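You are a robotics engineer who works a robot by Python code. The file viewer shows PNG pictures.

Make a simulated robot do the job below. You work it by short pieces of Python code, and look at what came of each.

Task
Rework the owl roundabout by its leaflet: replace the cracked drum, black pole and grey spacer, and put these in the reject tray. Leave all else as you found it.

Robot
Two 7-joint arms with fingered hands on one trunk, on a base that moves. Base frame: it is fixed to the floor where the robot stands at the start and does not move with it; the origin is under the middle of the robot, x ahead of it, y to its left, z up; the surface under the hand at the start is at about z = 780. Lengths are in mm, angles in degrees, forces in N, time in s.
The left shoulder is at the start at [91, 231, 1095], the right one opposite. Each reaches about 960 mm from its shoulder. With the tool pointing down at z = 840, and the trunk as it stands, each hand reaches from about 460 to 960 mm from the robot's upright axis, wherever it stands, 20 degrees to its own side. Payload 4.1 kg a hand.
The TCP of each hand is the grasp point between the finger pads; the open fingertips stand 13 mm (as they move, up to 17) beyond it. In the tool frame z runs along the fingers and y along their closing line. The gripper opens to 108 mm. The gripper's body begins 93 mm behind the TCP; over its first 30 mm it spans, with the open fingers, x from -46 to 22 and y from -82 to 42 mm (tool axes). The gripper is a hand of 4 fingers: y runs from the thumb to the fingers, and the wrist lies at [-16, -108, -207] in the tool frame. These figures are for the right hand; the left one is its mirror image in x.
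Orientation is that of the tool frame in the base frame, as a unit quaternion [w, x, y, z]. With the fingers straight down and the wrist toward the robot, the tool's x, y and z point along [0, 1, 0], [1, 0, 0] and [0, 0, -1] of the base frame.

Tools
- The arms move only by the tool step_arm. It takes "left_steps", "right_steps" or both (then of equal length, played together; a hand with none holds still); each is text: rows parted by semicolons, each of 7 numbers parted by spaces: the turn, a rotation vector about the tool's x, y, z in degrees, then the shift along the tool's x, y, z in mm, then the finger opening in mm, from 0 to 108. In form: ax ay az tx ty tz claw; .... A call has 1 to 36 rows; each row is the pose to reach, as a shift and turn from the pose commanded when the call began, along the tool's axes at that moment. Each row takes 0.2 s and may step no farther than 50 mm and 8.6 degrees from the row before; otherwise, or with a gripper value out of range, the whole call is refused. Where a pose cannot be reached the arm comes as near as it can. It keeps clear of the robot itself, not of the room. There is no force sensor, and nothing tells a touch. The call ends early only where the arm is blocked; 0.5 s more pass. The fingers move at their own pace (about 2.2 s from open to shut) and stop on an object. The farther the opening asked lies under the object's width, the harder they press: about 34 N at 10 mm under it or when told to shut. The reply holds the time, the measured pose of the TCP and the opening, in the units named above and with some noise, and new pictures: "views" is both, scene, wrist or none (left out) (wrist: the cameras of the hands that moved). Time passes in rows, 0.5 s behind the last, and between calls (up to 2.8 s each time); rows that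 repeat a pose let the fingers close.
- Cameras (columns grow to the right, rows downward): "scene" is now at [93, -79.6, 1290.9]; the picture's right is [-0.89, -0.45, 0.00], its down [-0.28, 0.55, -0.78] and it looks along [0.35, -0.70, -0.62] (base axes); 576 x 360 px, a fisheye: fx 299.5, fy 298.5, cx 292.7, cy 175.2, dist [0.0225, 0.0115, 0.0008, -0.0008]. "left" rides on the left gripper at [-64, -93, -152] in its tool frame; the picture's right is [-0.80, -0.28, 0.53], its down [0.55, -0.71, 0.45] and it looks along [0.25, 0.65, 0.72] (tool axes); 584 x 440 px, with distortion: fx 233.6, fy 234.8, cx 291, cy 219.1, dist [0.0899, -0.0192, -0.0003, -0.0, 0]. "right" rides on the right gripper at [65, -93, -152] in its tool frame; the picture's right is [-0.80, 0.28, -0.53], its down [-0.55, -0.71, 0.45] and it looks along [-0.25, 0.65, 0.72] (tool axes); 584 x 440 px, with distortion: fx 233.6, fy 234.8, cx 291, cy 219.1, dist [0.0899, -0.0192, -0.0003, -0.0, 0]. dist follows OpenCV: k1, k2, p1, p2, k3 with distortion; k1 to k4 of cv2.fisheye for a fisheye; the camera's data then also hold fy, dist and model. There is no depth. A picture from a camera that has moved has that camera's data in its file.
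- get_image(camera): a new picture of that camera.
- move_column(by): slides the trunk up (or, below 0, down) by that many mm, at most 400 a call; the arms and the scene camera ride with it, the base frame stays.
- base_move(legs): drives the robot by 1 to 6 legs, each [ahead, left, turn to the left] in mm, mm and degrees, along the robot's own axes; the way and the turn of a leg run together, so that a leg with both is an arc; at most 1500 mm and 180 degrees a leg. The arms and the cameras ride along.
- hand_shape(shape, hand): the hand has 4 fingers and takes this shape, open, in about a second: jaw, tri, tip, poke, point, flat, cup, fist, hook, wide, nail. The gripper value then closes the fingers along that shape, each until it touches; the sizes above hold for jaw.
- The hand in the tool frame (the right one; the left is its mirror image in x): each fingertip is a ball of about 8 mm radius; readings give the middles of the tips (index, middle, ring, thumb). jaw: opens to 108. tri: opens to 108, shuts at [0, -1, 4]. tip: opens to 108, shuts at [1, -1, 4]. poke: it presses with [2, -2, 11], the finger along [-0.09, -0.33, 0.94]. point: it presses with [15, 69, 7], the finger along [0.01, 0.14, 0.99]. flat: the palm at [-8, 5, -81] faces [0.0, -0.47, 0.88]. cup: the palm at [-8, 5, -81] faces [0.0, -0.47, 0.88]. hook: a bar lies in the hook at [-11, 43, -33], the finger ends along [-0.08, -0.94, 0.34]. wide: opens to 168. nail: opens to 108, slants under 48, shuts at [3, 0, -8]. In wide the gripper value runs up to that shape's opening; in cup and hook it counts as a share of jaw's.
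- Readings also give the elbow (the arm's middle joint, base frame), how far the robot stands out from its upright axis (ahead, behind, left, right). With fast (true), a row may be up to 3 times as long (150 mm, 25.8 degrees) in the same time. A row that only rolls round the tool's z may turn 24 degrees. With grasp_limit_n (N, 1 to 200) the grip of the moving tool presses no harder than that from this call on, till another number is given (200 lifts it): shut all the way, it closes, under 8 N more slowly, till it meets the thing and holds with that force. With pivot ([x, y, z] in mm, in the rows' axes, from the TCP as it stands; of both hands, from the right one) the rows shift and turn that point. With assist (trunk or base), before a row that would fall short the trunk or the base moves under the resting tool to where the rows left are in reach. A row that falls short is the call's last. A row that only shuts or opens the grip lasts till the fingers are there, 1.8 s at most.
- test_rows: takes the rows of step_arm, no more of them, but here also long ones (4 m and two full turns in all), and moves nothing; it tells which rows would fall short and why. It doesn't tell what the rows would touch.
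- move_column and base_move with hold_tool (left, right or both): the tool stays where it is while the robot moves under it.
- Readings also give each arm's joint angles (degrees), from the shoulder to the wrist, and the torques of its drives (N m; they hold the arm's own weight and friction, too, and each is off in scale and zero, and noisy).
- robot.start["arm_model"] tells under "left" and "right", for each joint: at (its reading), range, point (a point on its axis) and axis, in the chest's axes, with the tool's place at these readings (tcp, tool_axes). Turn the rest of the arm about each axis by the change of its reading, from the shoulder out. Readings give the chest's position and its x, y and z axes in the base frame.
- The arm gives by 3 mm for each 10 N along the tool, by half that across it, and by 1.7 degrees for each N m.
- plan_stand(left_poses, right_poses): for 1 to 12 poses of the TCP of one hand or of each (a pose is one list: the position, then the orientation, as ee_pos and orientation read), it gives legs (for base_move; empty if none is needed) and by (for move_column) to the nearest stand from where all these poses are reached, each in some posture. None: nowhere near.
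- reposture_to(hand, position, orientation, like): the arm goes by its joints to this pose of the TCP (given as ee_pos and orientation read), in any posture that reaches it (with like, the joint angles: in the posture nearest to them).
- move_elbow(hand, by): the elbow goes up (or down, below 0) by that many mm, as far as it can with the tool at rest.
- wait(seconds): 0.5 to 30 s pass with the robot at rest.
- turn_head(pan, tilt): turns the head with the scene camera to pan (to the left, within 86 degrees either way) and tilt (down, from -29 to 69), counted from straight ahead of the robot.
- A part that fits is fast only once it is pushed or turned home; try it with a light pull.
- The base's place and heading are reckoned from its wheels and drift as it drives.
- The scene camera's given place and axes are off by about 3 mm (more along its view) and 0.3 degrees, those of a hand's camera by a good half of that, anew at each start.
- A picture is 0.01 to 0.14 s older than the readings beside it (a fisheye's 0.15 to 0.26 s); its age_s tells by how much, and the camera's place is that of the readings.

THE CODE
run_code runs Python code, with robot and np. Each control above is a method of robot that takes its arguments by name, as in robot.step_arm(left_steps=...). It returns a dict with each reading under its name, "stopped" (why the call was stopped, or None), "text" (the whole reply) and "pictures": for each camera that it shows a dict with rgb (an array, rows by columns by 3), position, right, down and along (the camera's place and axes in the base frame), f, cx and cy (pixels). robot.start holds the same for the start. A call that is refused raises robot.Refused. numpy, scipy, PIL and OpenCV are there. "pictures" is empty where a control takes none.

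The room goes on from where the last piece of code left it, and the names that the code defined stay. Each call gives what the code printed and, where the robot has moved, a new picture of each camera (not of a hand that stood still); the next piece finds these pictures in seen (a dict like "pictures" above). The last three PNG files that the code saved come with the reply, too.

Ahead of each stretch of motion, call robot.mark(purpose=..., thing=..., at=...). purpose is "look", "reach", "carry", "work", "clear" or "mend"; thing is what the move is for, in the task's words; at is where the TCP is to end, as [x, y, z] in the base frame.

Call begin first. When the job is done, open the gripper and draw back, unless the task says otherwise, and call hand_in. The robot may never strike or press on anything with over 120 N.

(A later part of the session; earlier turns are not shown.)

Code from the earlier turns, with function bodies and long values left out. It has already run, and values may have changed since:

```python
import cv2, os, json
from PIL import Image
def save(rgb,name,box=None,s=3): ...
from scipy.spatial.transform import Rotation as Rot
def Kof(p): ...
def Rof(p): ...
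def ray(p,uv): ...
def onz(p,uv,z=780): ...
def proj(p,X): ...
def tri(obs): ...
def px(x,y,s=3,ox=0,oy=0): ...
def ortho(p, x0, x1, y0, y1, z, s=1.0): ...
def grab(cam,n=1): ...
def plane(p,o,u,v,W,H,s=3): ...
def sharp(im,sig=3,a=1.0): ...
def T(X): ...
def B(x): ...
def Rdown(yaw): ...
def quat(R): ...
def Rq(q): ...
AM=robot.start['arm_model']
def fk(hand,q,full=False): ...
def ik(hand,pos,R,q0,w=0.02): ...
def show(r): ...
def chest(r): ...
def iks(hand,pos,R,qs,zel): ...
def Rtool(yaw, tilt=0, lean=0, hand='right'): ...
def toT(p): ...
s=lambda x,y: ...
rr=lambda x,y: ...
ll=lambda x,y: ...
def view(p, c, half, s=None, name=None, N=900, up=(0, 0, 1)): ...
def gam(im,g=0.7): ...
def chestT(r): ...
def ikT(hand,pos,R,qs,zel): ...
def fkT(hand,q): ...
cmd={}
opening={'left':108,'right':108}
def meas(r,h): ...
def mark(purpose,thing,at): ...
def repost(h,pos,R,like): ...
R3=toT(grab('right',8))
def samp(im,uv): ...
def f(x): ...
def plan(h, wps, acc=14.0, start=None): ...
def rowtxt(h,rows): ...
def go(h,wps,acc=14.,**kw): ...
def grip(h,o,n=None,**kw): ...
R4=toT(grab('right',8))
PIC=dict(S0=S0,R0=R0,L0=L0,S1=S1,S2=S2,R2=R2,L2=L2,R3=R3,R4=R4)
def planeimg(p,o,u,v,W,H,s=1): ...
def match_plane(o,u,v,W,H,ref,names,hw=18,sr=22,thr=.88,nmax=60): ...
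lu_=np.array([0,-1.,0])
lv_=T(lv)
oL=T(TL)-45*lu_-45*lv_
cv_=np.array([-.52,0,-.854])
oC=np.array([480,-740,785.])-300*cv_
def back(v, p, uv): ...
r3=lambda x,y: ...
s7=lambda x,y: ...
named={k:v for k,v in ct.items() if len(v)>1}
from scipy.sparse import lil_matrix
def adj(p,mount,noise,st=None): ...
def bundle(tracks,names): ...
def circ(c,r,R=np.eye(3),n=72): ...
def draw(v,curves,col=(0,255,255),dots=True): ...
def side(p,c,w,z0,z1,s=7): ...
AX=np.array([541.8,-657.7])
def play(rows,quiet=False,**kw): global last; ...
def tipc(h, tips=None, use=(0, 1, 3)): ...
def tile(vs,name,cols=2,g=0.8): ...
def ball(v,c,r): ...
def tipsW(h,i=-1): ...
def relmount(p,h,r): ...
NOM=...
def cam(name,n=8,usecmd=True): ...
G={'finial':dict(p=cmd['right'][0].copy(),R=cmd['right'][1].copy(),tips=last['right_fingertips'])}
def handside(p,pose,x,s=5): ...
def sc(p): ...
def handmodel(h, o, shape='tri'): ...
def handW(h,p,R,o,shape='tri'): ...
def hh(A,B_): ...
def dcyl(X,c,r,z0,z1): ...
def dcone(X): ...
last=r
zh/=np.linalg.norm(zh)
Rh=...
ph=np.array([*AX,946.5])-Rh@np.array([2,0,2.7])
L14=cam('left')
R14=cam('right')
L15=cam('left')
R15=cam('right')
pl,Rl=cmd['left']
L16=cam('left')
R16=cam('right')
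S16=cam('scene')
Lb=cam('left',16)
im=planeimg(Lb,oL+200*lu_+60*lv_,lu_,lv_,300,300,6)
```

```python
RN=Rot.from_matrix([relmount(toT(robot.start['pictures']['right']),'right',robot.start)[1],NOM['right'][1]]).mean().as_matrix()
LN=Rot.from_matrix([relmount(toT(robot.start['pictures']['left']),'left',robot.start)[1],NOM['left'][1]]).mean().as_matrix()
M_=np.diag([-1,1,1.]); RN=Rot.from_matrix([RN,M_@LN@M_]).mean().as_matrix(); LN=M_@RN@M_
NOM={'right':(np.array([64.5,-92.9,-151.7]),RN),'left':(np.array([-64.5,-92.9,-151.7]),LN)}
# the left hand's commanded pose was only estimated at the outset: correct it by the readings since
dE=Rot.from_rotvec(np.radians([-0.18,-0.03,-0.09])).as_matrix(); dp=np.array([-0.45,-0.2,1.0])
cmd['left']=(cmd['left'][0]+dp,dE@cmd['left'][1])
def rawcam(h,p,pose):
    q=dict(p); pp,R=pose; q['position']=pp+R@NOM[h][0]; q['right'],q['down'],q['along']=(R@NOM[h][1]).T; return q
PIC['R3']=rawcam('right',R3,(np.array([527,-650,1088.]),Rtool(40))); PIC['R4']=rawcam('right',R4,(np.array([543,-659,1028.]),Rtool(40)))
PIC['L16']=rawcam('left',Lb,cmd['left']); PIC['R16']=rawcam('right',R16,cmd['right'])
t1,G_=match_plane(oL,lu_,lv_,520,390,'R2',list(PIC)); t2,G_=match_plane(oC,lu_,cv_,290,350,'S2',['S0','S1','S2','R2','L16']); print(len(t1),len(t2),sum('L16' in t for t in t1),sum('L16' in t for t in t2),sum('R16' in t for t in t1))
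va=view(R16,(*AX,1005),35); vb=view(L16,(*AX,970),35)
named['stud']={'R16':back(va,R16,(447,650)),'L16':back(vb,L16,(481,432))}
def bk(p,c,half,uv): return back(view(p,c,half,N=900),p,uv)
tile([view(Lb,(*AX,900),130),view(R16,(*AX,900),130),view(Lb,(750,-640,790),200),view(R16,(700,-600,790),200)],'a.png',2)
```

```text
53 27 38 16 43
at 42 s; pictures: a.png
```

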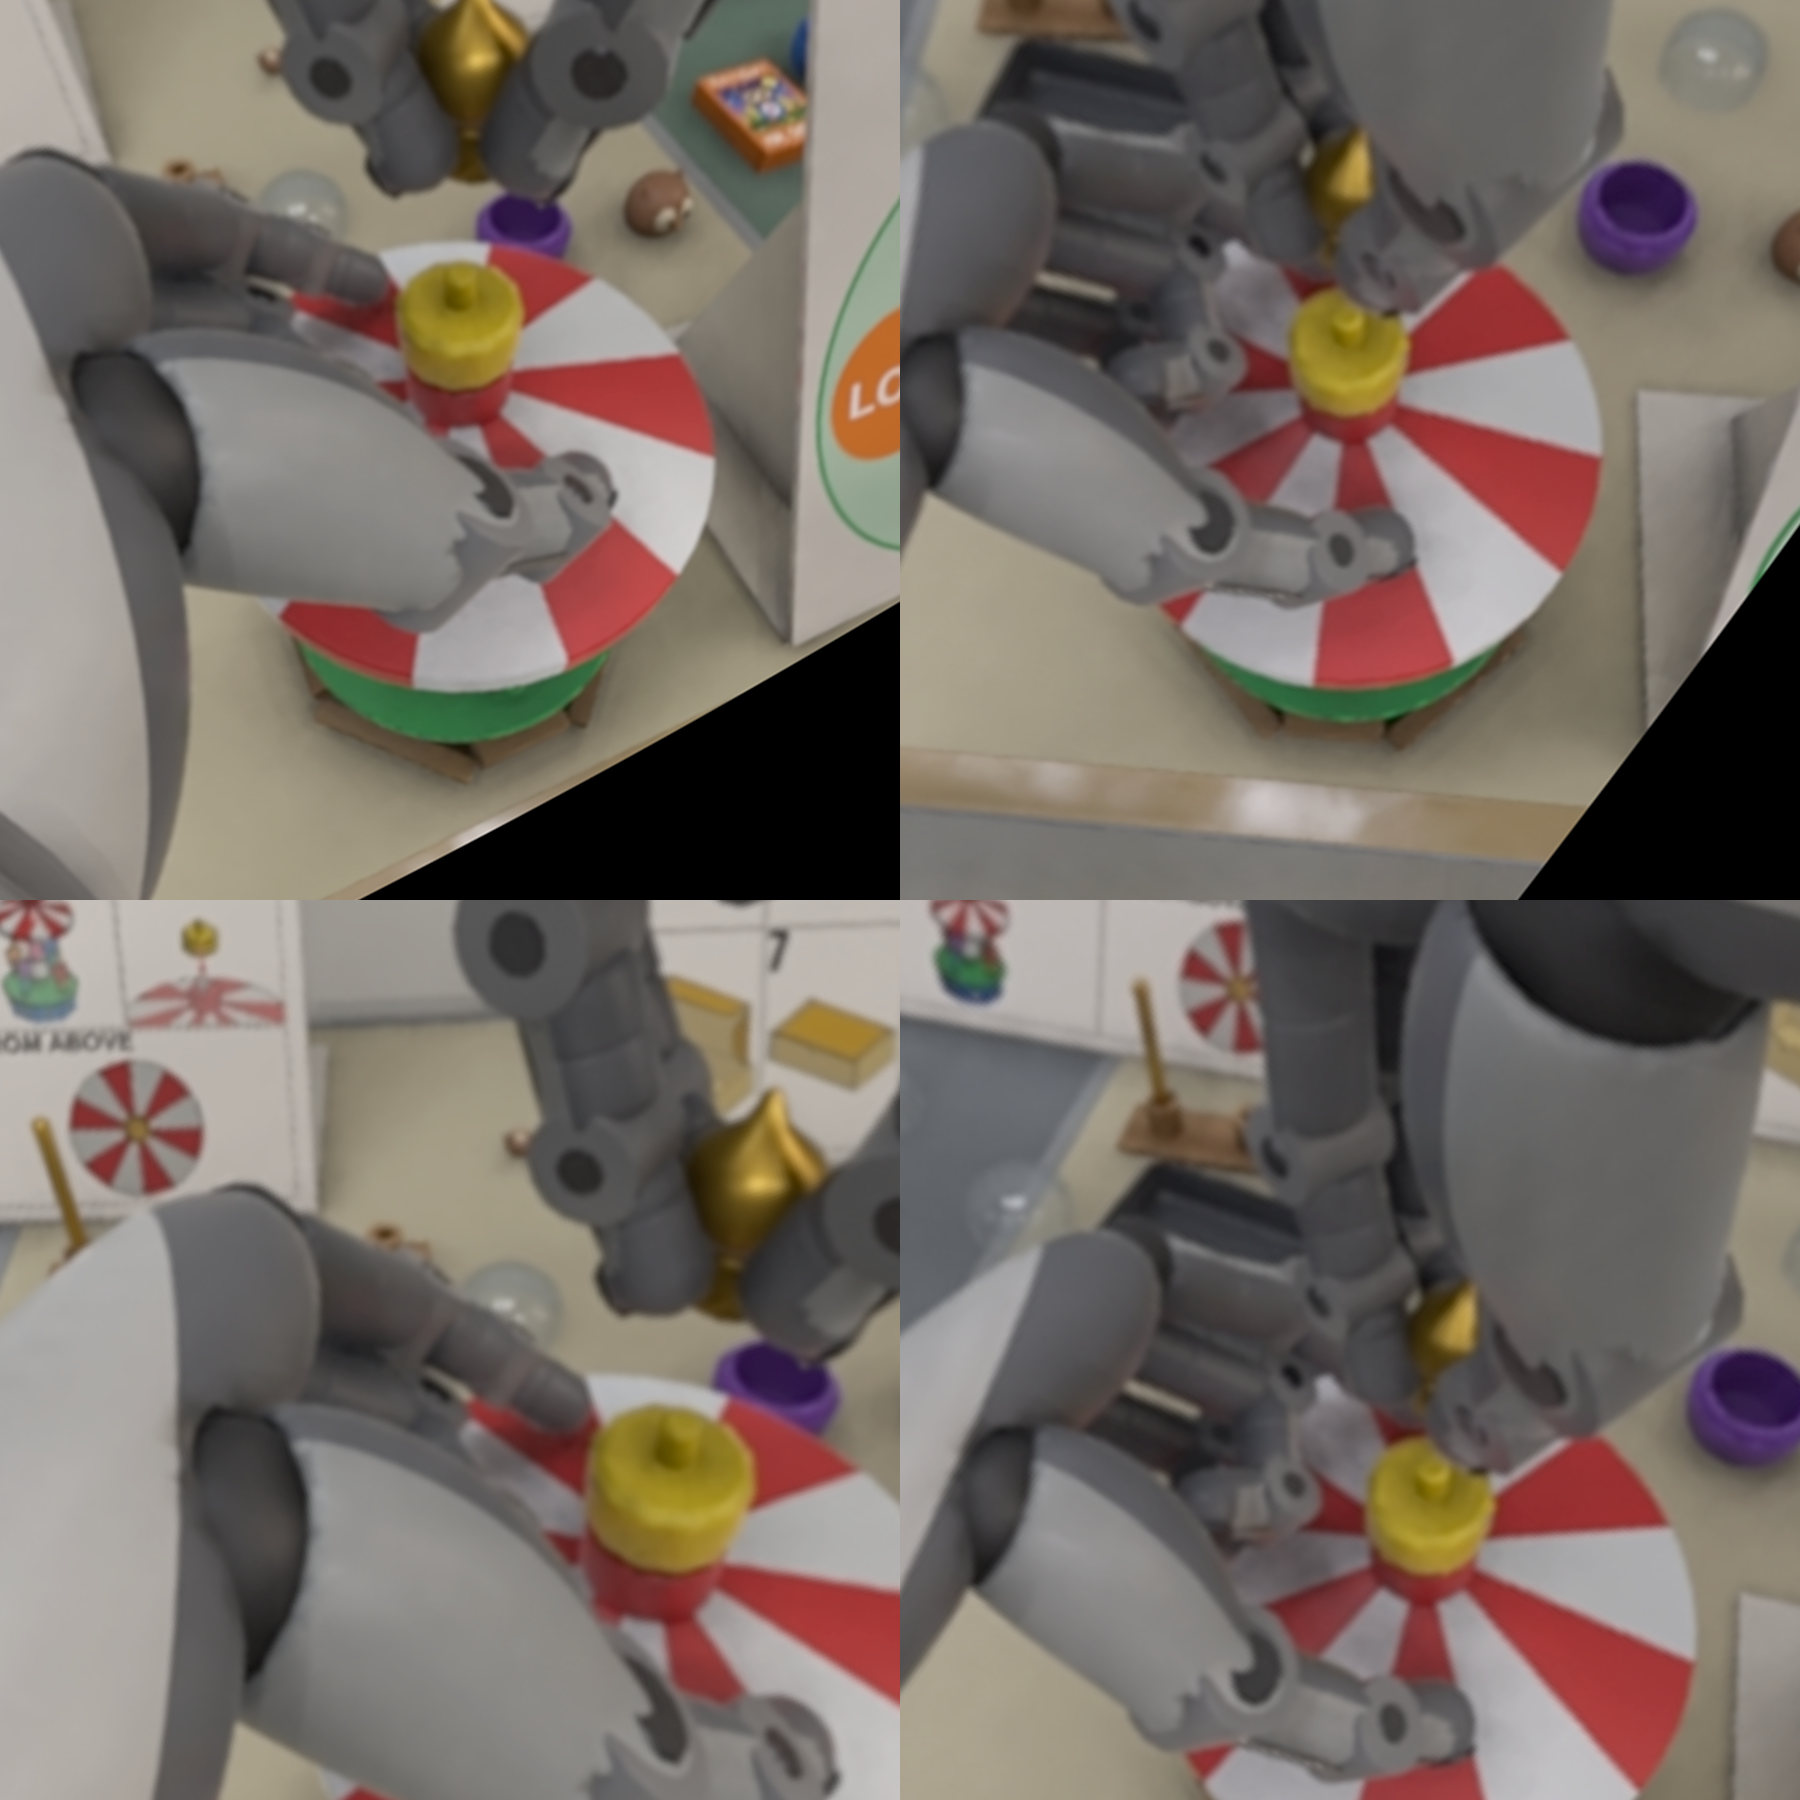

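```python
cA=(*AX,900)
for nm,l,r_ in (('d179',(565,665),(414,683)),('d209',(677,572),(552,662)),('d239',(715,460),(660,573)),('d269',(678,355),(702,460)),('d299',(590,275),(667,337))):
    named[nm]={'L16':bk(Lb,cA,130,l),'R16':bk(R16,cA,130,r_)}
named['poletop']['L16']=bk(Lb,(750,-640,790),200,(39,223)); named['poletop']['R16']=bk(R16,(700,-600,790),200,(240,85))
named['sock4']['L16']=bk(Lb,(750,-640,790),200,(384,337))
import inspect
_sg_cmd={'R3','R4','R16','L16'}
def bundle(tracks,names,verbose=True):
    keys=list(PIC); nP=len(keys); X0=np.array([tri([(PIC[k],u) for k,u in t.items()])[0] for t in tracks])
    idx={k:[i for i,t in enumerate(tracks) if k in t] for k in keys}; UV={k:np.array([tracks[i][k] for i in idx[k]],float) for k in keys}
    nC=18+6+6*nP
    sg=np.r_[[2.5,2.5,4,.25,.25,.25],[1.5,1.5,1.5,.17,.17,.17]*2,[15,15,1.5]*2,np.concatenate([([.3,.3,.3,.04,.04,.04] if k[0]=='R' else [.5,.5,.5,.07,.07,.07]) if (k in _sg_cmd or len(k)>2) else [.7,.7,.7,.07,.07,.07] for k in keys])]
    def cams(x):
        return {k:adj(PIC[k],x[6*'SRL'.index(k[0]):][:6],x[24+6*j:30+6*j],x[18:21] if k[1:]=='0' else x[21:24] if k[1:]=='1' else None) for j,k in enumerate(keys)}
    def f(x):
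        C=cams(x); X=x[nC:].reshape(-1,3)
        e=np.concatenate([(proj(C[k],X[idx[k]])-UV[k]).ravel()/.3 for k in keys])
        return np.r_[np.sign(e)*np.sqrt(4*np.log1p(e*e/4)),x[:nC]/sg]
    x=np.r_[np.zeros(nC),X0.ravel()]; m=len(f(x)); J=lil_matrix((m,len(x)),dtype=int); row=0
    for k in keys:
        for i in idx[k]: J[row:row+2,:nC]=1; J[row:row+2,nC+3*i:nC+3*i+3]=1; row+=2
    J[row:,:nC]=1
    from scipy.optimize._numdiff import approx_derivative,group_columns
    Jc=J.tocsr(); g=group_columns(Jc); lam=1e-4
    for it in range(50):
        r_=f(x); A=approx_derivative(f,x,sparsity=(Jc,g),abs_step=1e-4,method='2-point').toarray(); H=A.T@A
        while True:
            dx=-np.linalg.solve(H+lam*np.diag(np.diag(H)),A.T@r_)
            if (f(x+dx)**2).sum()<=(r_**2).sum() or lam>1e3: lam/=5; break
            lam*=8
        x=x+dx
        if np.abs(dx).max()<.01: break
    cov=np.sqrt(np.diag(np.linalg.inv(H))); C=cams(x); X=x[nC:].reshape(-1,3)
    for k in keys: print(k,np.round(np.median(np.linalg.norm(proj(C[k],X[idx[k]])-UV[k],axis=1)),2),np.round(x[24+6*keys.index(k):][:6],2).tolist())
    for j,c in enumerate('SRL'): print(c,np.round(x[6*j:6*j+6],2).tolist(),np.round(cov[6*j:6*j+6],2).tolist())
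    for i,n in enumerate(names): print(n,X[i],cov[nC+3*i:][:3],max(round(float(np.linalg.norm(proj(C[k],X[i])-u)),1) for k,u in tracks[i].items()))
    return x,C,X
xb,CAM,Xb=bundle(list(named.values())+t1+t2,list(named))
MNT={c:xb[6*j:6*j+6].copy() for j,c in enumerate(('scene','right','left'))}; SFIX=CAM['S2']
vl=view(L16,(*AX,1005),35)
ft,e=tri([(CAM['L16'],back(vl,L16,(502,128))),(CAM['R16'],back(va,R16,(482,190)))]); print('finial tip',ft,e,cmd['right'][1].T@(ft-cmd['right'][0]))
Ff=np.array(CAM['L16']['position']); d=ray(CAM['L16'],back(vl,L16,(497,541))); print('foot edge ray',[Ff+d*k for k in (130,135,140,145)])
def topview(p,z=783,n0=420,n1=900,t0=-820,t1=-250,s=3):
    im=gam(planeimg(p,np.array([n1,t1,z],float),np.array([0,-1.,0]),np.array([-1.,0,0]),t1-t0,n1-n0,s),.8).copy()
    for n in range(int(np.ceil(n0/50)*50),n1,50):
        cv2.putText(im,str(n),(2,int((n1-n)*s)),0,.5,(0,255,255),1,cv2.LINE_AA)
        for t in range(int(np.ceil(t0/50)*50),t1,50):
            cv2.circle(im,(int((t1-t)*s),int((n1-n)*s)),2,(0,255,255),-1); cv2.putText(im,str(t),(int((t1-t)*s)-20,14),0,.5,(0,255,255),1,cv2.LINE_AA)
    return im
Image.fromarray(topview(CAM['R3'])).save('a.png')
```

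```text
S0 0.09 [0.14, -0.14, 0.23, -0.02, 0.0, 0.0]
R0 0.06 [0.13, 0.08, 0.6, 0.05, -0.05, -0.03]
L0 0.08 [-0.27, 0.07, 0.16, -0.01, 0.0, 0.0]
S1 0.09 [-0.0, 0.0, -0.08, -0.03, 0.01, -0.0]
S2 0.11 [-0.3, 0.16, -0.21, 0.01, 0.03, -0.02]
R2 0.06 [0.31, -0.78, -0.08, 0.0, 0.01, 0.05]
L2 0.07 [-0.27, 0.24, -0.05, 0.02, -0.0, 0.0]
R3 0.08 [0.21, 0.35, -0.06, -0.01, -0.0, 0.01]
R4 0.04 [-0.52, -0.3, -0.27, -0.03, 0.03, -0.0]
L16 0.09 [0.37, 0.01, 0.03, -0.0, 0.03, -0.01]
R16 0.04 [0.23, 0.02, 0.21, 0.02, -0.03, -0.02]
S [-1.7, 1.71, -1.09, -0.01, 0.4, -0.02] [1.18, 1.27, 1.25, 0.08, 0.09, 0.08]
R [0.73, -0.03, 1.26, 0.03, 0.12, 0.07] [0.8, 0.9, 0.88, 0.07, 0.08, 0.07]
L [-1.0, -0.19, 0.78, -0.19, -0.01, -0.01] [0.81, 0.94, 0.97, 0.08, 0.08, 0.07]
c1 [ 601.5 -624.3  915. ] [1.4 0.9 2. ] 2.0
c0 [ 608.3 -657.5  917.7] [1.3 0.9 1.9] 0.3
c2 [ 574.6 -598.2  916.6] [1.1 0.9 1.8] 0.6
c3 [ 541.9 -589.1  915.6] [1.  0.9 1.8] 0.6
c4 [ 506.4 -598.7  915.1] [0.9 0.9 1.7] 0.9
c5 [ 481.4 -622.8  914.4] [1.  0.9 1.8] 1.4
c6 [ 470.  -657.5  917.5] [1.2 1.1 2.2] 0.3
c7 [ 482.3 -693.3  913.8] [1.3 1.2 2.3] 0.5
c9 [ 539.3 -725.9  918.4] [1.2 1.1 2.1] 0.0
c8 [ 506.2 -717.1  919.2] [1.  1.  1.9] 0.3
ball [ 540.7 -658.2  983.9] [0.9 0.9 1.4] 0.9
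drum [797.9  -1.9 819.9] [1.4 1.7 1.9] 0.5
teal [846.3 -11.1 807.8] [1.7 1.8 2. ] 0.5
paper1 [ 468.  -326.1  784.8] [1.  1.2 1.9] 0.4
paper2 [ 600.9 -325.9  786.8] [1.  1.1 1.8] 0.8
poletop [ 820.3 -471.   873.6] [2.1 1.1 1.9] 0.2
sock3 [ 820.9 -566.9  805.1] [3.1 1.1 3.2] 0.6
sock4 [ 820.7 -614.6  803.3] [3.2 1.  3.2] 0.8
rackFL [ 804.3 -449.3  782.5] [1.4 1.1 1.9] 0.6
leafBL [ 884.9 -161.8  783.6] [1.7 1.5 2.1] 0.5
stud [ 540.2 -658.5  975.2] [1.2 0.9 1.7] 0.1
d179 [ 471.7 -655.3  913.1] [0.9 0.9 2.3] 0.4
d209 [ 479.1 -689.1  919.2] [0.9 1.  2.1] 0.6
d239 [ 503.3 -715.3  919.2] [1.  1.1 2. ] 2.0
d269 [ 537.3 -727.4  915.1] [1.1 1.1 2.1] 0.2
d299 [ 572.9 -717.5  917.9] [1.4 1.1 2.1] 0.1
finial tip [ 542.6 -660.9 1033.9] [[0.0, 0.1], [0.0, -0.1]] [ -3.4  -0.8 -18.9]
foot edge ray [array([ 527.5, -653.9, 1010.2]), array([ 531. , -655.6, 1007. ]), array([ 534.4, -657.2, 1003.7]), array([ 537.8, -658.9, 1000.5])]
at 42 s; pictures: a.png
```

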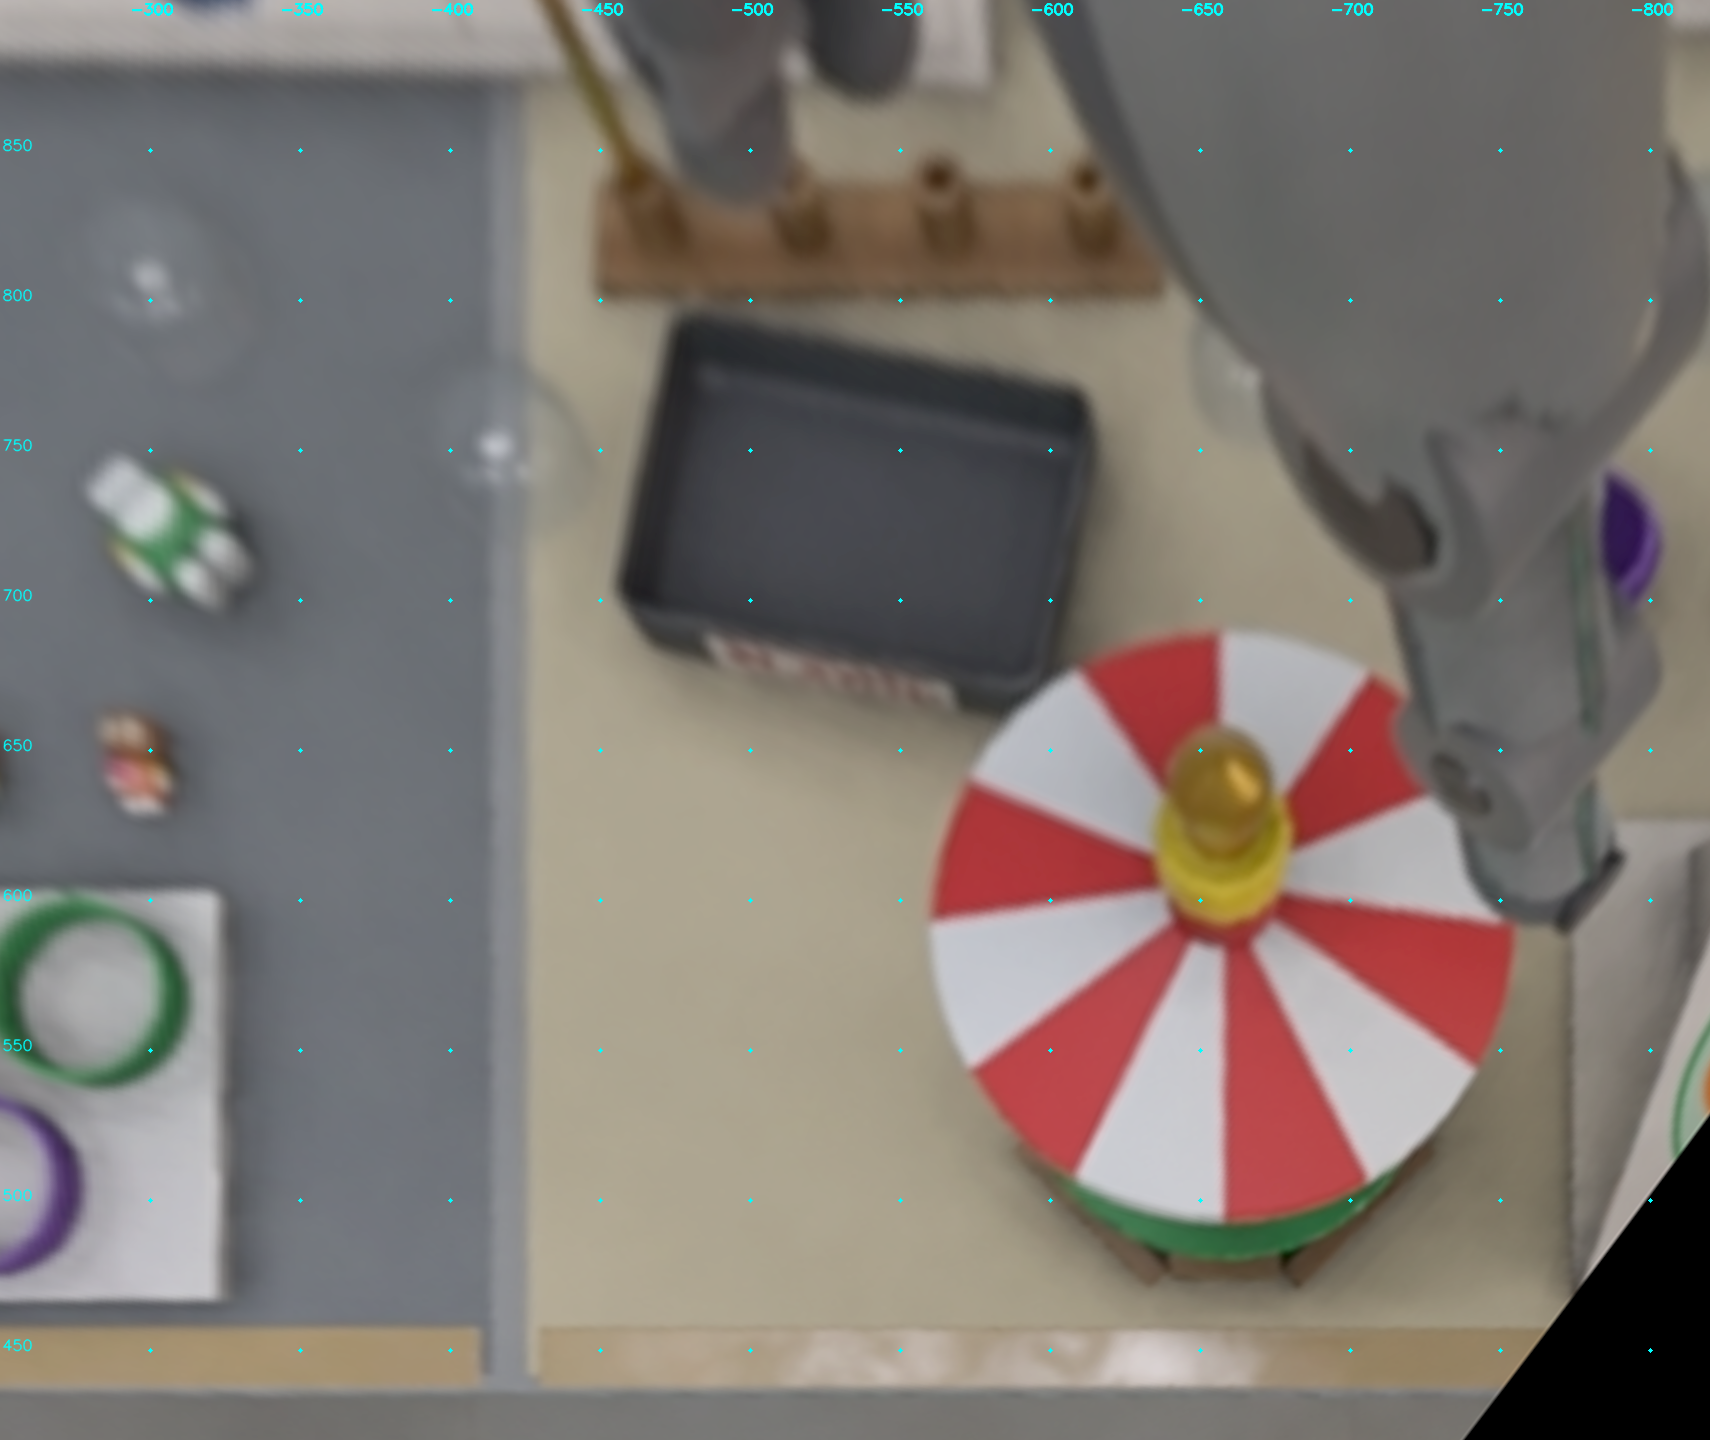

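```python
AX=np.array([540.5,-658.2]); ZT=782.5
SHAPE={'left':'tip','right':'tri'}
cp=np.array([-46.5,-440.0,1117.0]); 
for h in ('left','right'): print(h,fkT(h,last[h+'_joint angles'])[0]-cmd[h][0])
def ikstep(h,q,pos,R):
    q=np.array(q,float); rg=np.array(AM[h]['range'])
    for it in range(12):
        p,R_,_=fkT(h,q); e=np.r_[pos-p,Rot.from_matrix(R@R_.T).as_rotvec()*300]
        if np.linalg.norm(e)<.2: break
        J=np.zeros((6,7))
        for j in range(7):
            d=np.zeros(7); d[j]=.05; p2,R2_,_=fkT(h,q+d); J[:,j]=np.r_[p2-p,Rot.from_matrix(R2_@R_.T).as_rotvec()*300]/.05
        dq=J.T@np.linalg.solve(J@J.T+.05*np.eye(6),e); q=np.clip(q+dq*min(1,8/np.abs(dq).max()),rg[:,0],rg[:,1])
    return q,np.linalg.norm(e)
def armW(h,q):
    p,R,pts=fkT(h,q); S=[];N=[]
    def cap(a,b,ra,rb,nm):
        for u in np.linspace(0,1,max(2,int(np.linalg.norm(b-a)/15))): S.append(np.r_[a+(b-a)*u,ra+(rb-ra)*u]); N.append(nm)
    q2=np.array(q,float); ax5=[]
    # axes of joints 5 and 6 in the table frame
    def axis(j):
        d=np.zeros(7); d[j]=1; return Rot.from_matrix(fkT(h,q2+d)[1]@R.T).as_rotvec()/np.radians(1)
    a5,a6=axis(4),axis(5); w=pts[5]; off=pts[4]+a5*((w-pts[4])@a5); u=(off-w)/np.linalg.norm(off-w)
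    cap(pts[2],pts[3],60,55,'upper'); cap(pts[3],pts[4],55,45,'fore'); cap(pts[4],off,45,40,'fore'); cap(w-u*15,off+u*10,46,44,'j6')
    return np.array(S),np.array(N)
def bodyW(h,p,R,o,q):
    a=handW(h,p,R,o,SHAPE[h]); b=armW(h,q); return np.vstack([a[0],b[0]]),np.r_[a[1],b[1]]
def dbox(X,c,axes,half):
    d=np.abs((X[:,:3]-c)@axes)-half; return np.linalg.norm(np.maximum(d,0),axis=1)+np.minimum(d.max(1),0)-X[:,3]
def lean_card(n0,t0,t1,H,ang=31.5):
    u=np.array([np.sin(np.radians(ang)),0,np.cos(np.radians(ang))]); return lambda X: dbox(X,np.array([n0,(t0+t1)/2,ZT])+u*H/2,np.array([u,[0,1,0],np.cross(u,[0,1,0])]).T,np.array([H/2,abs(t1-t0)/2,3]))
Q=Rot.from_euler('z',-10,degrees=True).as_matrix()
OBS={'table':lambda X: dbox(X,np.array([760,-500,ZT-20]),np.eye(3),np.array([325,1500,20])),
 'card':lean_card(474,-775,-980,262),'cardback':lambda X: dbox(X,np.array([618,-878,893]),np.eye(3),np.array([8,103,111])),'leaflet':lean_card(884,-160,-592,300),'owlcard':lean_card(790,38,330,200),
 'canopy':dcone,'axle':lambda X: dcyl(X,AX,13.5,820,975),'deck':lambda X: dcyl(X,AX,66,ZT,821),
 'tray':lambda X: dbox(X,np.array([722,-537,ZT+11]),Q,np.array([52,72,11])),'rackpole':lambda X: dcyl(X,(820.3,-471),4,ZT,874),'glue':lambda X: dcyl(X,(690,66),20,ZT,905)}
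def clear(Bd,skip=(),top=3,obs=None):
    o=[]
    for k,f in (obs or OBS).items():
        if k in skip: continue
        d=f(Bd[0]); i=d.argmin(); o.append((round(float(d[i]),1),k,str(Bd[1][i])))
    return sorted(o)[:top]
def sim(rows,skip=(),every=1,q0=None):
    N=max(len(v) for v in rows.values()); q={h:np.array(last[h+'_joint angles']) for h in ('left','right')}
    if q0: q.update(q0)
    worst={}; hhw=(1e9,)
    for i in range(N):
        Bd={}
        for h in q:
            p,R,o=rows[h][min(i,len(rows[h])-1)] if h in rows else (*cmd[h],opening[h])
            if h in rows:
                q[h],e=ikstep(h,q[h],p,R)
                if e>2: print('ik miss',h,i,round(e,1),q[h])
            Bd[h]=bodyW(h,p,R,max(o,12),q[h])
            if h in rows:
                for d,k,part in clear(Bd[h],skip,99):
                    if d<worst.get((h,k),(1e9,))[0]: worst[(h,k)]=(d,part,i)
        c=hh(Bd['left'],Bd['right'])
        if c[0]<hhw[0]: hhw=(float(c[0]),c[1],c[2],i)
    print('rows',N,'arm-arm',hhw)
    for h in rows: print(' ',h,[(k[1],)+v for k,v in sorted(worst.items(),key=lambda x:x[1][0]) if k[0]==h and v[0]<45],'q',q[h],'elb',fkT(h,q[h])[2][3])
    return q
def delay(h,rows,n): return [(cmd[h][0],cmd[h][1],opening[h])]*n+rows
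PK={'finial':np.array([640,-380.])}
Rpk=Rtool(20)
pl,Rl=cmd['left']; LW=np.array([600,-200,985.])
rl=plan('left',[dict(p=pl-zh*100+[0,0,22],v=35,b=60),dict(p=LW,v=45)])
rr_=delay('right',plan('right',[dict(p=(610,-470,1005),v=40,b=90),dict(p=(*PK['finial'],850),R=Rpk,v=40,b=35),dict(p=(*PK['finial'],794),v=14)]),3)
rows={'left':rl,'right':rr_}; sim(rows); print(robot.test_rows(left_steps=rowtxt('left',rl))['text'],robot.test_rows(right_steps=rowtxt('right',rr_))['text'])
```

```text
left [-3.9  2.1  4.2]
right [-3.2  2.1  4.9]
rows 18 arm-arm (33.1, 'index', 'indextip', 0)
  left [('canopy', 5.0, 'thumbtip', 0), ('axle', 19.4, 'thumbtip', 0)] q [ 68.4  85.1 -72.  105.2 -96.9  23.6 -99.3] elb [ 204.6  141.4 1178.6]
  right [('table', -0.5, 'thumbtip', 17), ('canopy', 15.9, 'fore', 17), ('axle', 26.8, 'thumbtip', 4)] q [ 63.7  23.8 -69.4  92.   34.8 -70.6  63. ] elb [ 388.2 -735.5  980.8]
every row is in reach
left fingertips at the last pose, as now bent (base frame): [[585.0, -321.0, 981.0], [537.0, -276.0, 1011.0], [531.0, -259.0, 1003.0], [503.0, -325.0, 983.0]] right hand would fall short: row 10, 12, 13, 14, 15, 16, 17, 18 (row 10: the arm would meet the other arm; short by 9.0 mm and 1.0 degrees; another posture of the arm reaches the last pose; with assist the robot looks for a place from which the rows are in reach)
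right fingertips at the last pose, as now bent (base frame): [[551.0, -495.0, 790.0], [555.0, -514.0, 790.0], [545.0, -532.0, 860.0], [535.0, -506.0, 792.0]]
at 42 s; pictures: scene
```

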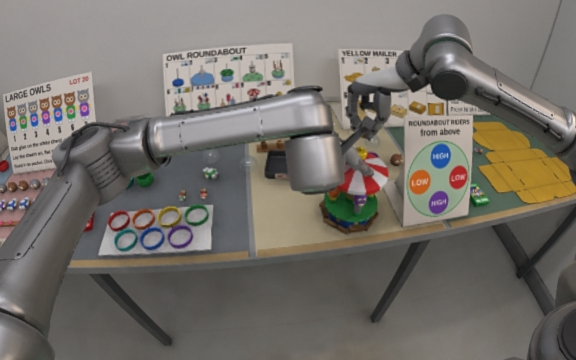

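```python
cp=cp+[3.5,-2.1,-4.5]
q=np.array([69.0,74.0,-38.4,125.8,89.5,-75.4,29.5])
for u in np.linspace(0,1,8)[1:]: q,e=ikstep('right',q,np.array([527,-650,1088.])*(1-u)+u*np.array([540.5,-657.6,986.5]),Rtool(40))
print(q,[57.3,72.3,-42.7,127.7,77.2,-67.3,28.3])
q=np.array([88.6,82.1,-62.4,90.4,-97.3,78.7,-141.9])
for p,R,o in plan('left',[dict(p=ph-zh*110+[0,0,25],R=Rh,v=45,b=70),dict(p=ph,v=18)],start=(np.array([600.8,-82.1,1125.5]),Rtool(8))): q,e=ikstep('left',q,p,R)
print(q,[80.9,21.2,-65.5,101.9,-148.8,74.3,-44.6])
for up in (60,110):
    q1,e=ikT('right',*cmd['right'],last['right_joint angles'],1126+up); print(up,q1)
    sim(rows,q0={'right':q1})
print(robot.test_rows(left_steps=rowtxt('left',rl+[rl[-1]]*(len(rr_)-len(rl))),right_steps=rowtxt('right',rr_))['text'])
```

```text
[ 58.1  72.4 -43.  127.4  77.9 -67.3  28.4] [57.3, 72.3, -42.7, 127.7, 77.2, -67.3, 28.3]
[  81.7   21.4  -66.2  101.6 -148.1   74.1  -44.2] [80.9, 21.2, -65.5, 101.9, -148.8, 74.3, -44.6]
60 [ 73.6  79.2 -59.2 127.   84.2 -58.7  29.3]
rows 18 arm-arm (33.1, 'index', 'indextip', 0)
  left [('canopy', 5.0, 'thumbtip', 0), ('axle', 19.4, 'thumbtip', 0)] q [ 67.8  85.8 -70.9 105.8 -96.2  24.  -99.9] elb [ 203.6  141.3 1174.9]
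  right [('table', -0.5, 'thumbtip', 17), ('axle', 26.8, 'thumbtip', 4), ('canopy', 35.9, 'fore', 17)] q [ 71.   27.1 -79.4  93.7  39.1 -65.3  71.3] elb [ 407.4 -744.8 1024.4]
110 [ 88.8  82.2 -78.7 127.4  85.9 -49.5  30.2]
rows 18 arm-arm (33.1, 'index', 'indextip', 0)
  left [('canopy', 5.0, 'thumbtip', 0), ('axle', 19.4, 'thumbtip', 0)] q [ 67.8  85.8 -70.9 105.8 -96.2  24.  -99.9] elb [ 203.6  141.3 1174.9]
  right [('table', -0.5, 'thumbtip', 17), ('axle', 26.8, 'thumbtip', 4)] q [ 79.1  29.1 -90.6  94.4  42.6 -58.2  79.6] elb [ 418.9 -742.  1075.2]
every row is in reach
left fingertips at the last pose, as now bent (base frame): [[585.0, -321.0, 981.0], [537.0, -276.0, 1011.0], [531.0, -259.0, 1003.0], [503.0, -325.0, 983.0]]
right fingertips at the last pose, as now bent (base frame): [[551.0, -495.0, 790.0], [555.0, -514.0, 790.0], [545.0, -532.0, 860.0], [535.0, -506.0, 792.0]]
at 42 s; pictures: scene
```

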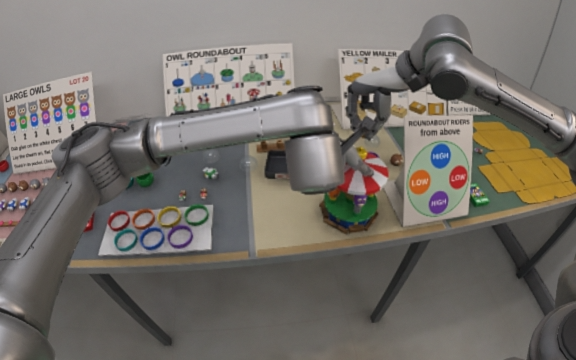

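```python
mark('carry','finial',(*PK['finial'],794))
r=robot.move_elbow(hand='right',by=100); last=r; show(r); print(r['right_fingertips'])
sim(rows)
play(rows); print(tipc('right'))
def look(c,half=35,cams=('right','left','scene'),name='a.png',cols=2,extra=None,N=900):
    global PS
    PS={k:cam(k) for k in cams}; out=[]
    for k in cams:
        v=view(PS[k],c,half,N=N)
        out.append(draw(v,extra) if extra is not None else v)
    tile(out,name,cols); return PS
look((*PK['finial'],797),40,extra=[circ((*PK['finial'],ZT),7.2,n=24)]);
```

```text
left T [ 541.6 -658.   943.9] y [0.95, 0.307, -0.054] z [0.203, -0.741, -0.64] open 71.1 tip q [80.3, 21.1, -66.1, 101.8, -149.6, 73.9, -44.3] elb [ 423.8 -194.1 1084.4]
right T [ 542.3 -657.9 1015. ] y [0.766, 0.643, 0.0] z [0.0, 0.0, -1.0] open 5.7 tri q [84.5, 81.6, -73.6, 127.5, 84.7, -51.8, 30.4] elb [ 232.2 -994.8 1227.6]
t 43.6 stopped None base [-141.1, -416.4, -11.8] chest [-136.1, -422.7, 1118.0]
[[9.3, 5.2, 4.6], [-10.5, 6.7, 4.0], [-27.2, -6.1, -66.8], [-0.4, -12.3, 3.0]]
rows 18 arm-arm (33.1, 'index', 'indextip', 0)
  left [('canopy', 5.0, 'thumbtip', 0), ('axle', 19.4, 'thumbtip', 0)] q [ 67.8  85.8 -71.  105.8 -96.2  24.  -99.9] elb [ 203.6  141.3 1175. ]
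  right [('table', -0.5, 'thumbtip', 17), ('axle', 26.8, 'thumbtip', 4)] q [ 76.9  28.7 -87.5  94.2  41.8 -60.2  77.3] elb [ 416.3 -743.8 1061.5]
left rows 18 cmd [ 600. -200.  985.] err [-0.9  0.8  1.3] [-0.17, 0.08, 0.06] open 71.1 tips [[-0.5, 41.2, 6.0], [10.2, -4.8, -50.3], [27.3, -8.0, -59.1], [4.5, -40.8, 3.6]] 
   q [68.0, 85.8, -71.4, 106.3, -97.5, 23.6, -98.4] tq [16.63, 7.74, 9.54, -0.64, 0.74, -0.9, 0.03] elb [ 201.2  144.4 1185.4] t 48.4
right rows 18 cmd [ 640. -380.  794.] err [-0.3  1.   0.7] [-0.21, -0.14, 0.19] open 2.4 tips [[9.3, 5.2, 4.6], [-9.3, 6.9, 3.8], [-27.1, -5.8, -67.5], [0.9, -12.2, 2.5]] 
   q [76.8, 28.9, -88.1, 94.4, 41.0, -59.9, 77.8] tq [23.73, 5.08, 9.83, -0.44, -1.48, 0.08, 0.01] elb [ 413.7 -746.1 1069.3] t 48.4
(array([-0.5, -0.8]), np.float64(3.5620025341148214), np.float64(-3.633333333333333))
at 48 s; pictures: scene, right, left, a.png
```

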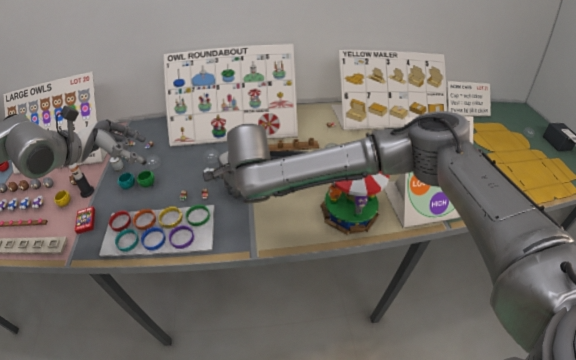

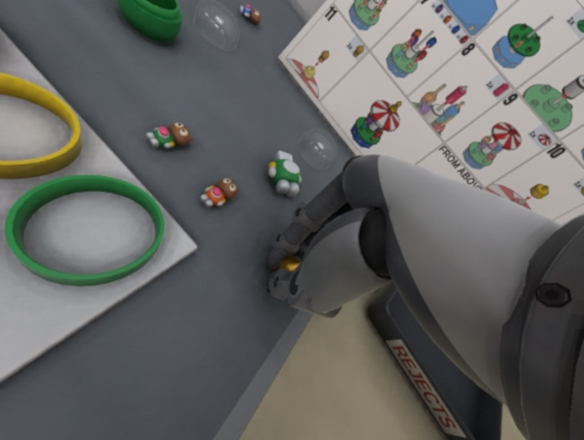

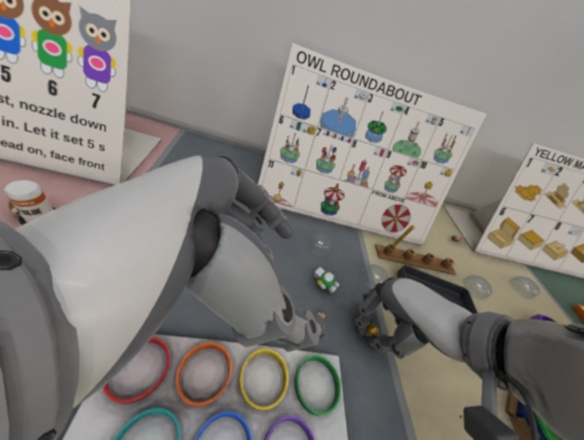

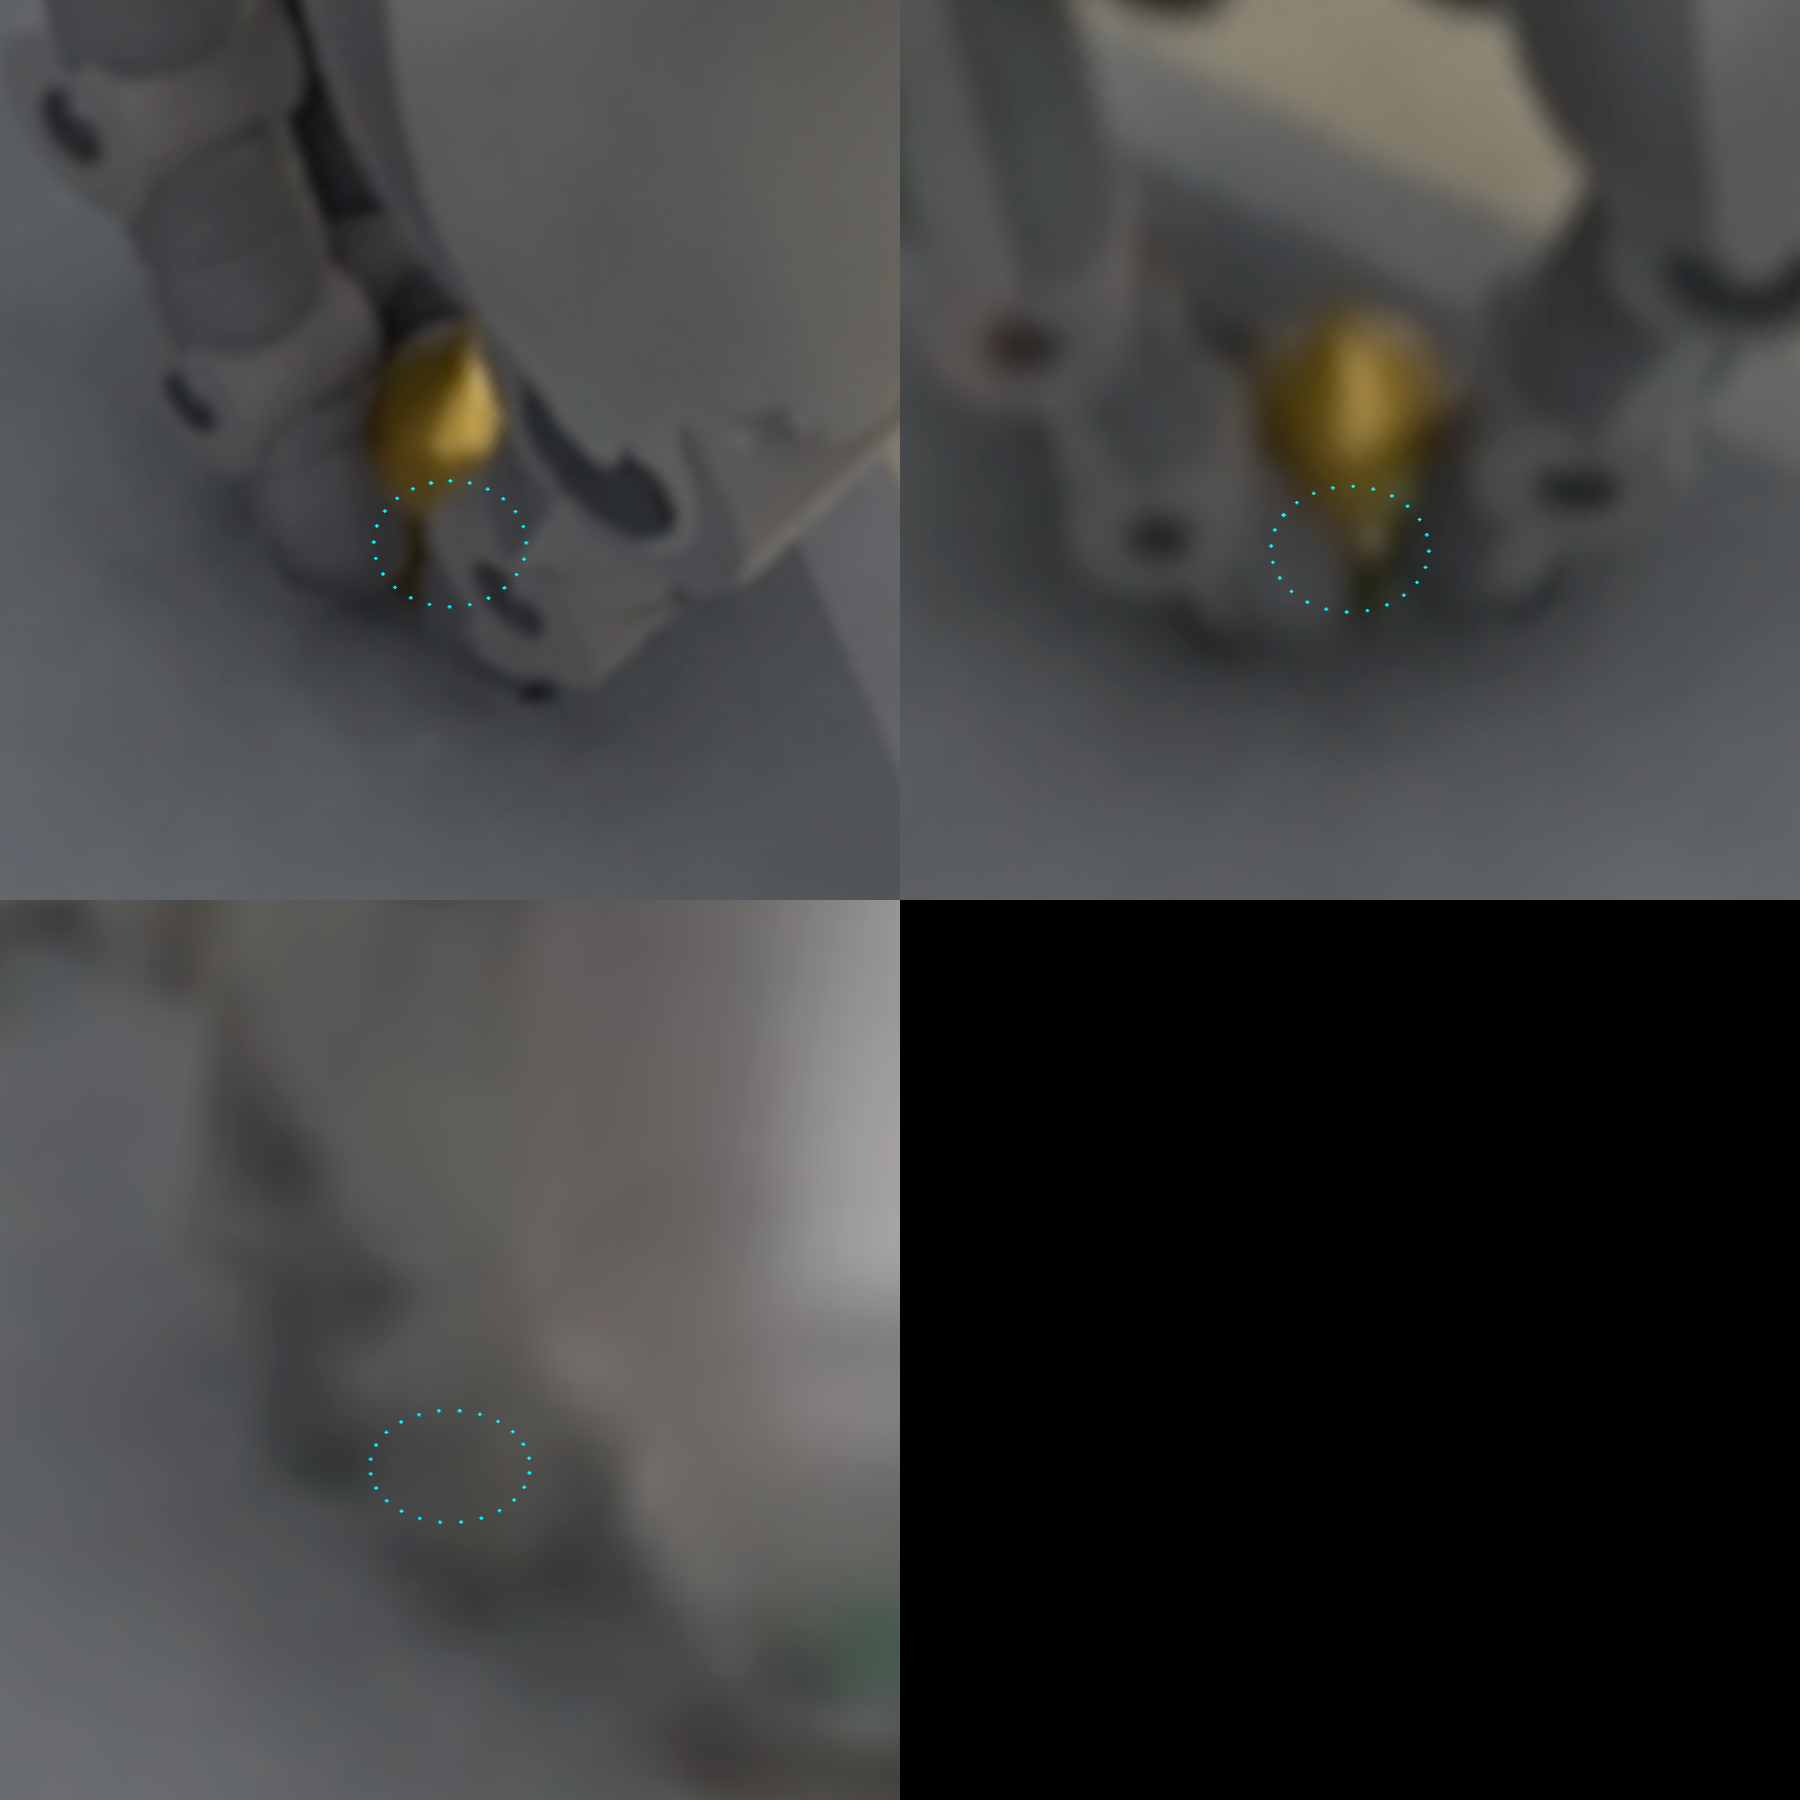

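```python
def lefthold(yaw,tilt,o,back=0,dz=0):
    R0_=Rtool(yaw,tilt,hand='left'); zh=R0_[:,2].copy(); zh[2]=0; zh/=np.linalg.norm(zh)
    for sgn in (1,-1):
        Rc=Rot.from_rotvec(sgn*np.radians(3)*zh).as_matrix()@R0_
        if (Rc@[0,-42,0])[2]>0: R=Rc
    r=np.hypot(o/2+8,back); z=938-(r-12)*21/56.5+8.7+dz
    return np.array([*AX,z])-zh*back-R@np.array([2,0,2.7]),R,zh
print(lefthold(18,50,68)[0])
for yawR in (40,25):
 for o_r in (42,24):
  HR=handW('right',(*AX,963.5),Rtool(yawR),o_r)
  for yaw,tilt,o in ((18,50,68),(18,50,86),(18,55,86),(30,52,86),(30,55,86),(10,55,86),(18,55,96)):
    p,R,_=lefthold(yaw,tilt,o); H=handW('left',p,R,o,'tip'); d=dcone(H[0]); m=np.array(['tip' not in n for n in H[1]])
    print(yawR,o_r,(yaw,tilt,o),hh(H,HR),round(d[m].min(),1),H[1][m][d[m].argmin()])
```

```text
[ 540.4 -657.4  938.8]
40 42 (18, 50, 68) (np.float64(-3.5), 'index', 'index') 9.6 ring
40 42 (18, 50, 86) (np.float64(-2.2), 'index', 'index') 6.5 ring
40 42 (18, 55, 86) (np.float64(0.4), 'index', 'index') 2.4 ring
40 42 (30, 52, 86) (np.float64(0.0), 'index', 'index') 4.8 ring
40 42 (30, 55, 86) (np.float64(2.0), 'index', 'index') 2.4 ring
40 42 (10, 55, 86) (np.float64(0.9), 'index', 'index') 2.4 ring
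40 42 (18, 55, 96) (np.float64(1.3), 'index', 'index') 0.7 ring
40 24 (18, 50, 68) (np.float64(5.3), 'index', 'index') 9.6 ring
40 24 (18, 50, 86) (np.float64(6.2), 'middle', 'indextip') 6.5 ring
40 24 (18, 55, 86) (np.float64(9.0), 'middle', 'indextip') 2.4 ring
40 24 (30, 52, 86) (np.float64(3.5), 'camera', 'camera') 4.8 ring
40 24 (30, 55, 86) (np.float64(10.0), 'index', 'index') 2.4 ring
40 24 (10, 55, 86) (np.float64(7.1), 'middle', 'indextip') 2.4 ring
40 24 (18, 55, 96) (np.float64(9.6), 'middle', 'indextip') 0.7 ring
25 42 (18, 50, 68) (np.float64(-9.0), 'camera', 'camera') 9.6 ring
25 42 (18, 50, 86) (np.float64(-6.8), 'camera', 'camera') 6.5 ring
25 42 (18, 55, 86) (np.float64(2.7), 'index', 'index') 2.4 ring
25 42 (30, 52, 86) (np.float64(-15.3), 'camera', 'camera') 4.8 ring
25 42 (30, 55, 86) (np.float64(-8.0), 'camera', 'camera') 2.4 ring
25 42 (10, 55, 86) (np.float64(0.9), 'index', 'index') 2.4 ring
25 42 (18, 55, 96) (np.float64(3.8), 'index', 'index') 0.7 ring
25 24 (18, 50, 68) (np.float64(-9.0), 'camera', 'camera') 9.6 ring
25 24 (18, 50, 86) (np.float64(-6.8), 'camera', 'camera') 6.5 ring
25 24 (18, 55, 86) (np.float64(7.1), 'camera', 'camera') 2.4 ring
25 24 (30, 52, 86) (np.float64(-15.3), 'camera', 'camera') 4.8 ring
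25 24 (30, 55, 86) (np.float64(-8.0), 'camera', 'camera') 2.4 ring
25 24 (10, 55, 86) (np.float64(9.9), 'index', 'index') 2.4 ring
25 24 (18, 55, 96) (np.float64(8.4), 'camera', 'camera') 0.7 ring
at 48 s; pictures: none, as the robot has not moved
```

```python
HR=handW('right',(*AX,964.5),Rtool(42),22)
for a in ((18,52,72,0),(18,52,72,8),(18,52,72,14),(24,52,76,12)):
    p,R,_=lefthold(*a); H=handW('left',p,R,a[2],'tip'); d=dcone(H[0]); m=np.array(['tip' not in n for n in H[1]])
    print(a,hh(H,HR),round(d[m].min(),1),H[1][m][d[m].argmin()])
G['finial']['park']=(cmd['right'][0].copy(),cmd['right'][1].copy())
mark('clear','finial',(640,-380,850))
p,R=cmd['right']
grip('right',30,quiet=True)
mark('reach','cap',(540.3,-658,964.5))
rows={'right':plan('right',[dict(p=(640,-380,870),v=25,b=45,o=30),dict(p=(600,-500,1010),v=45,b=80,o=44),dict(p=(540.3,-658,1020),R=Rtool(42),v=40,b=25),dict(p=(540.3,-658,964.5),v=16)])}
sim(rows); play(rows)
look((*AX,960),40);
tile([view(PS['left'],(*PK['finial'],797),40),view(PS['scene'],(*PK['finial'],797),40)],'b.png')
```

```text
(18, 52, 72, 0) (np.float64(6.8), 'middle', 'indextip') 7.3 ring
(18, 52, 72, 8) (np.float64(13.2), 'index', 'index') 9.6 ring
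(18, 52, 72, 14) (np.float64(16.6), 'index', 'index') 11.1 ring
(24, 52, 76, 12) (np.float64(15.7), 'index', 'index') 9.9 ring
rows 17 arm-arm (110.3, 'thumbtip', 'camera', 1)
  right [('table', 5.8, 'thumbtip', 0), ('axle', 7.6, 'thumbtip', 15), ('canopy', 19.3, 'thumbtip', 16)] q [ 78.7  80.5 -75.1 128.   79.  -47.7  29.7] elb [ 241.  -997.1 1198.5]
right rows 17 cmd [ 540.3 -658.   964.5] err [1.7 1.7 1. ] [0.11, 0.33, -0.0] open 41.4 tips [[10.2, 28.5, 4.1], [-9.1, 30.6, 4.2], [-26.6, -6.6, -59.9], [-2.3, -30.7, 4.3]] 
   q [79.1, 80.5, -75.2, 127.7, 79.4, -47.7, 29.5] tq [16.68, 6.06, 9.52, -2.67, -1.42, 0.51, 0.1] elb [ 239.4 -993.9 1201.1] t 54.5
at 55 s; pictures: scene, right, a.png, b.png
```

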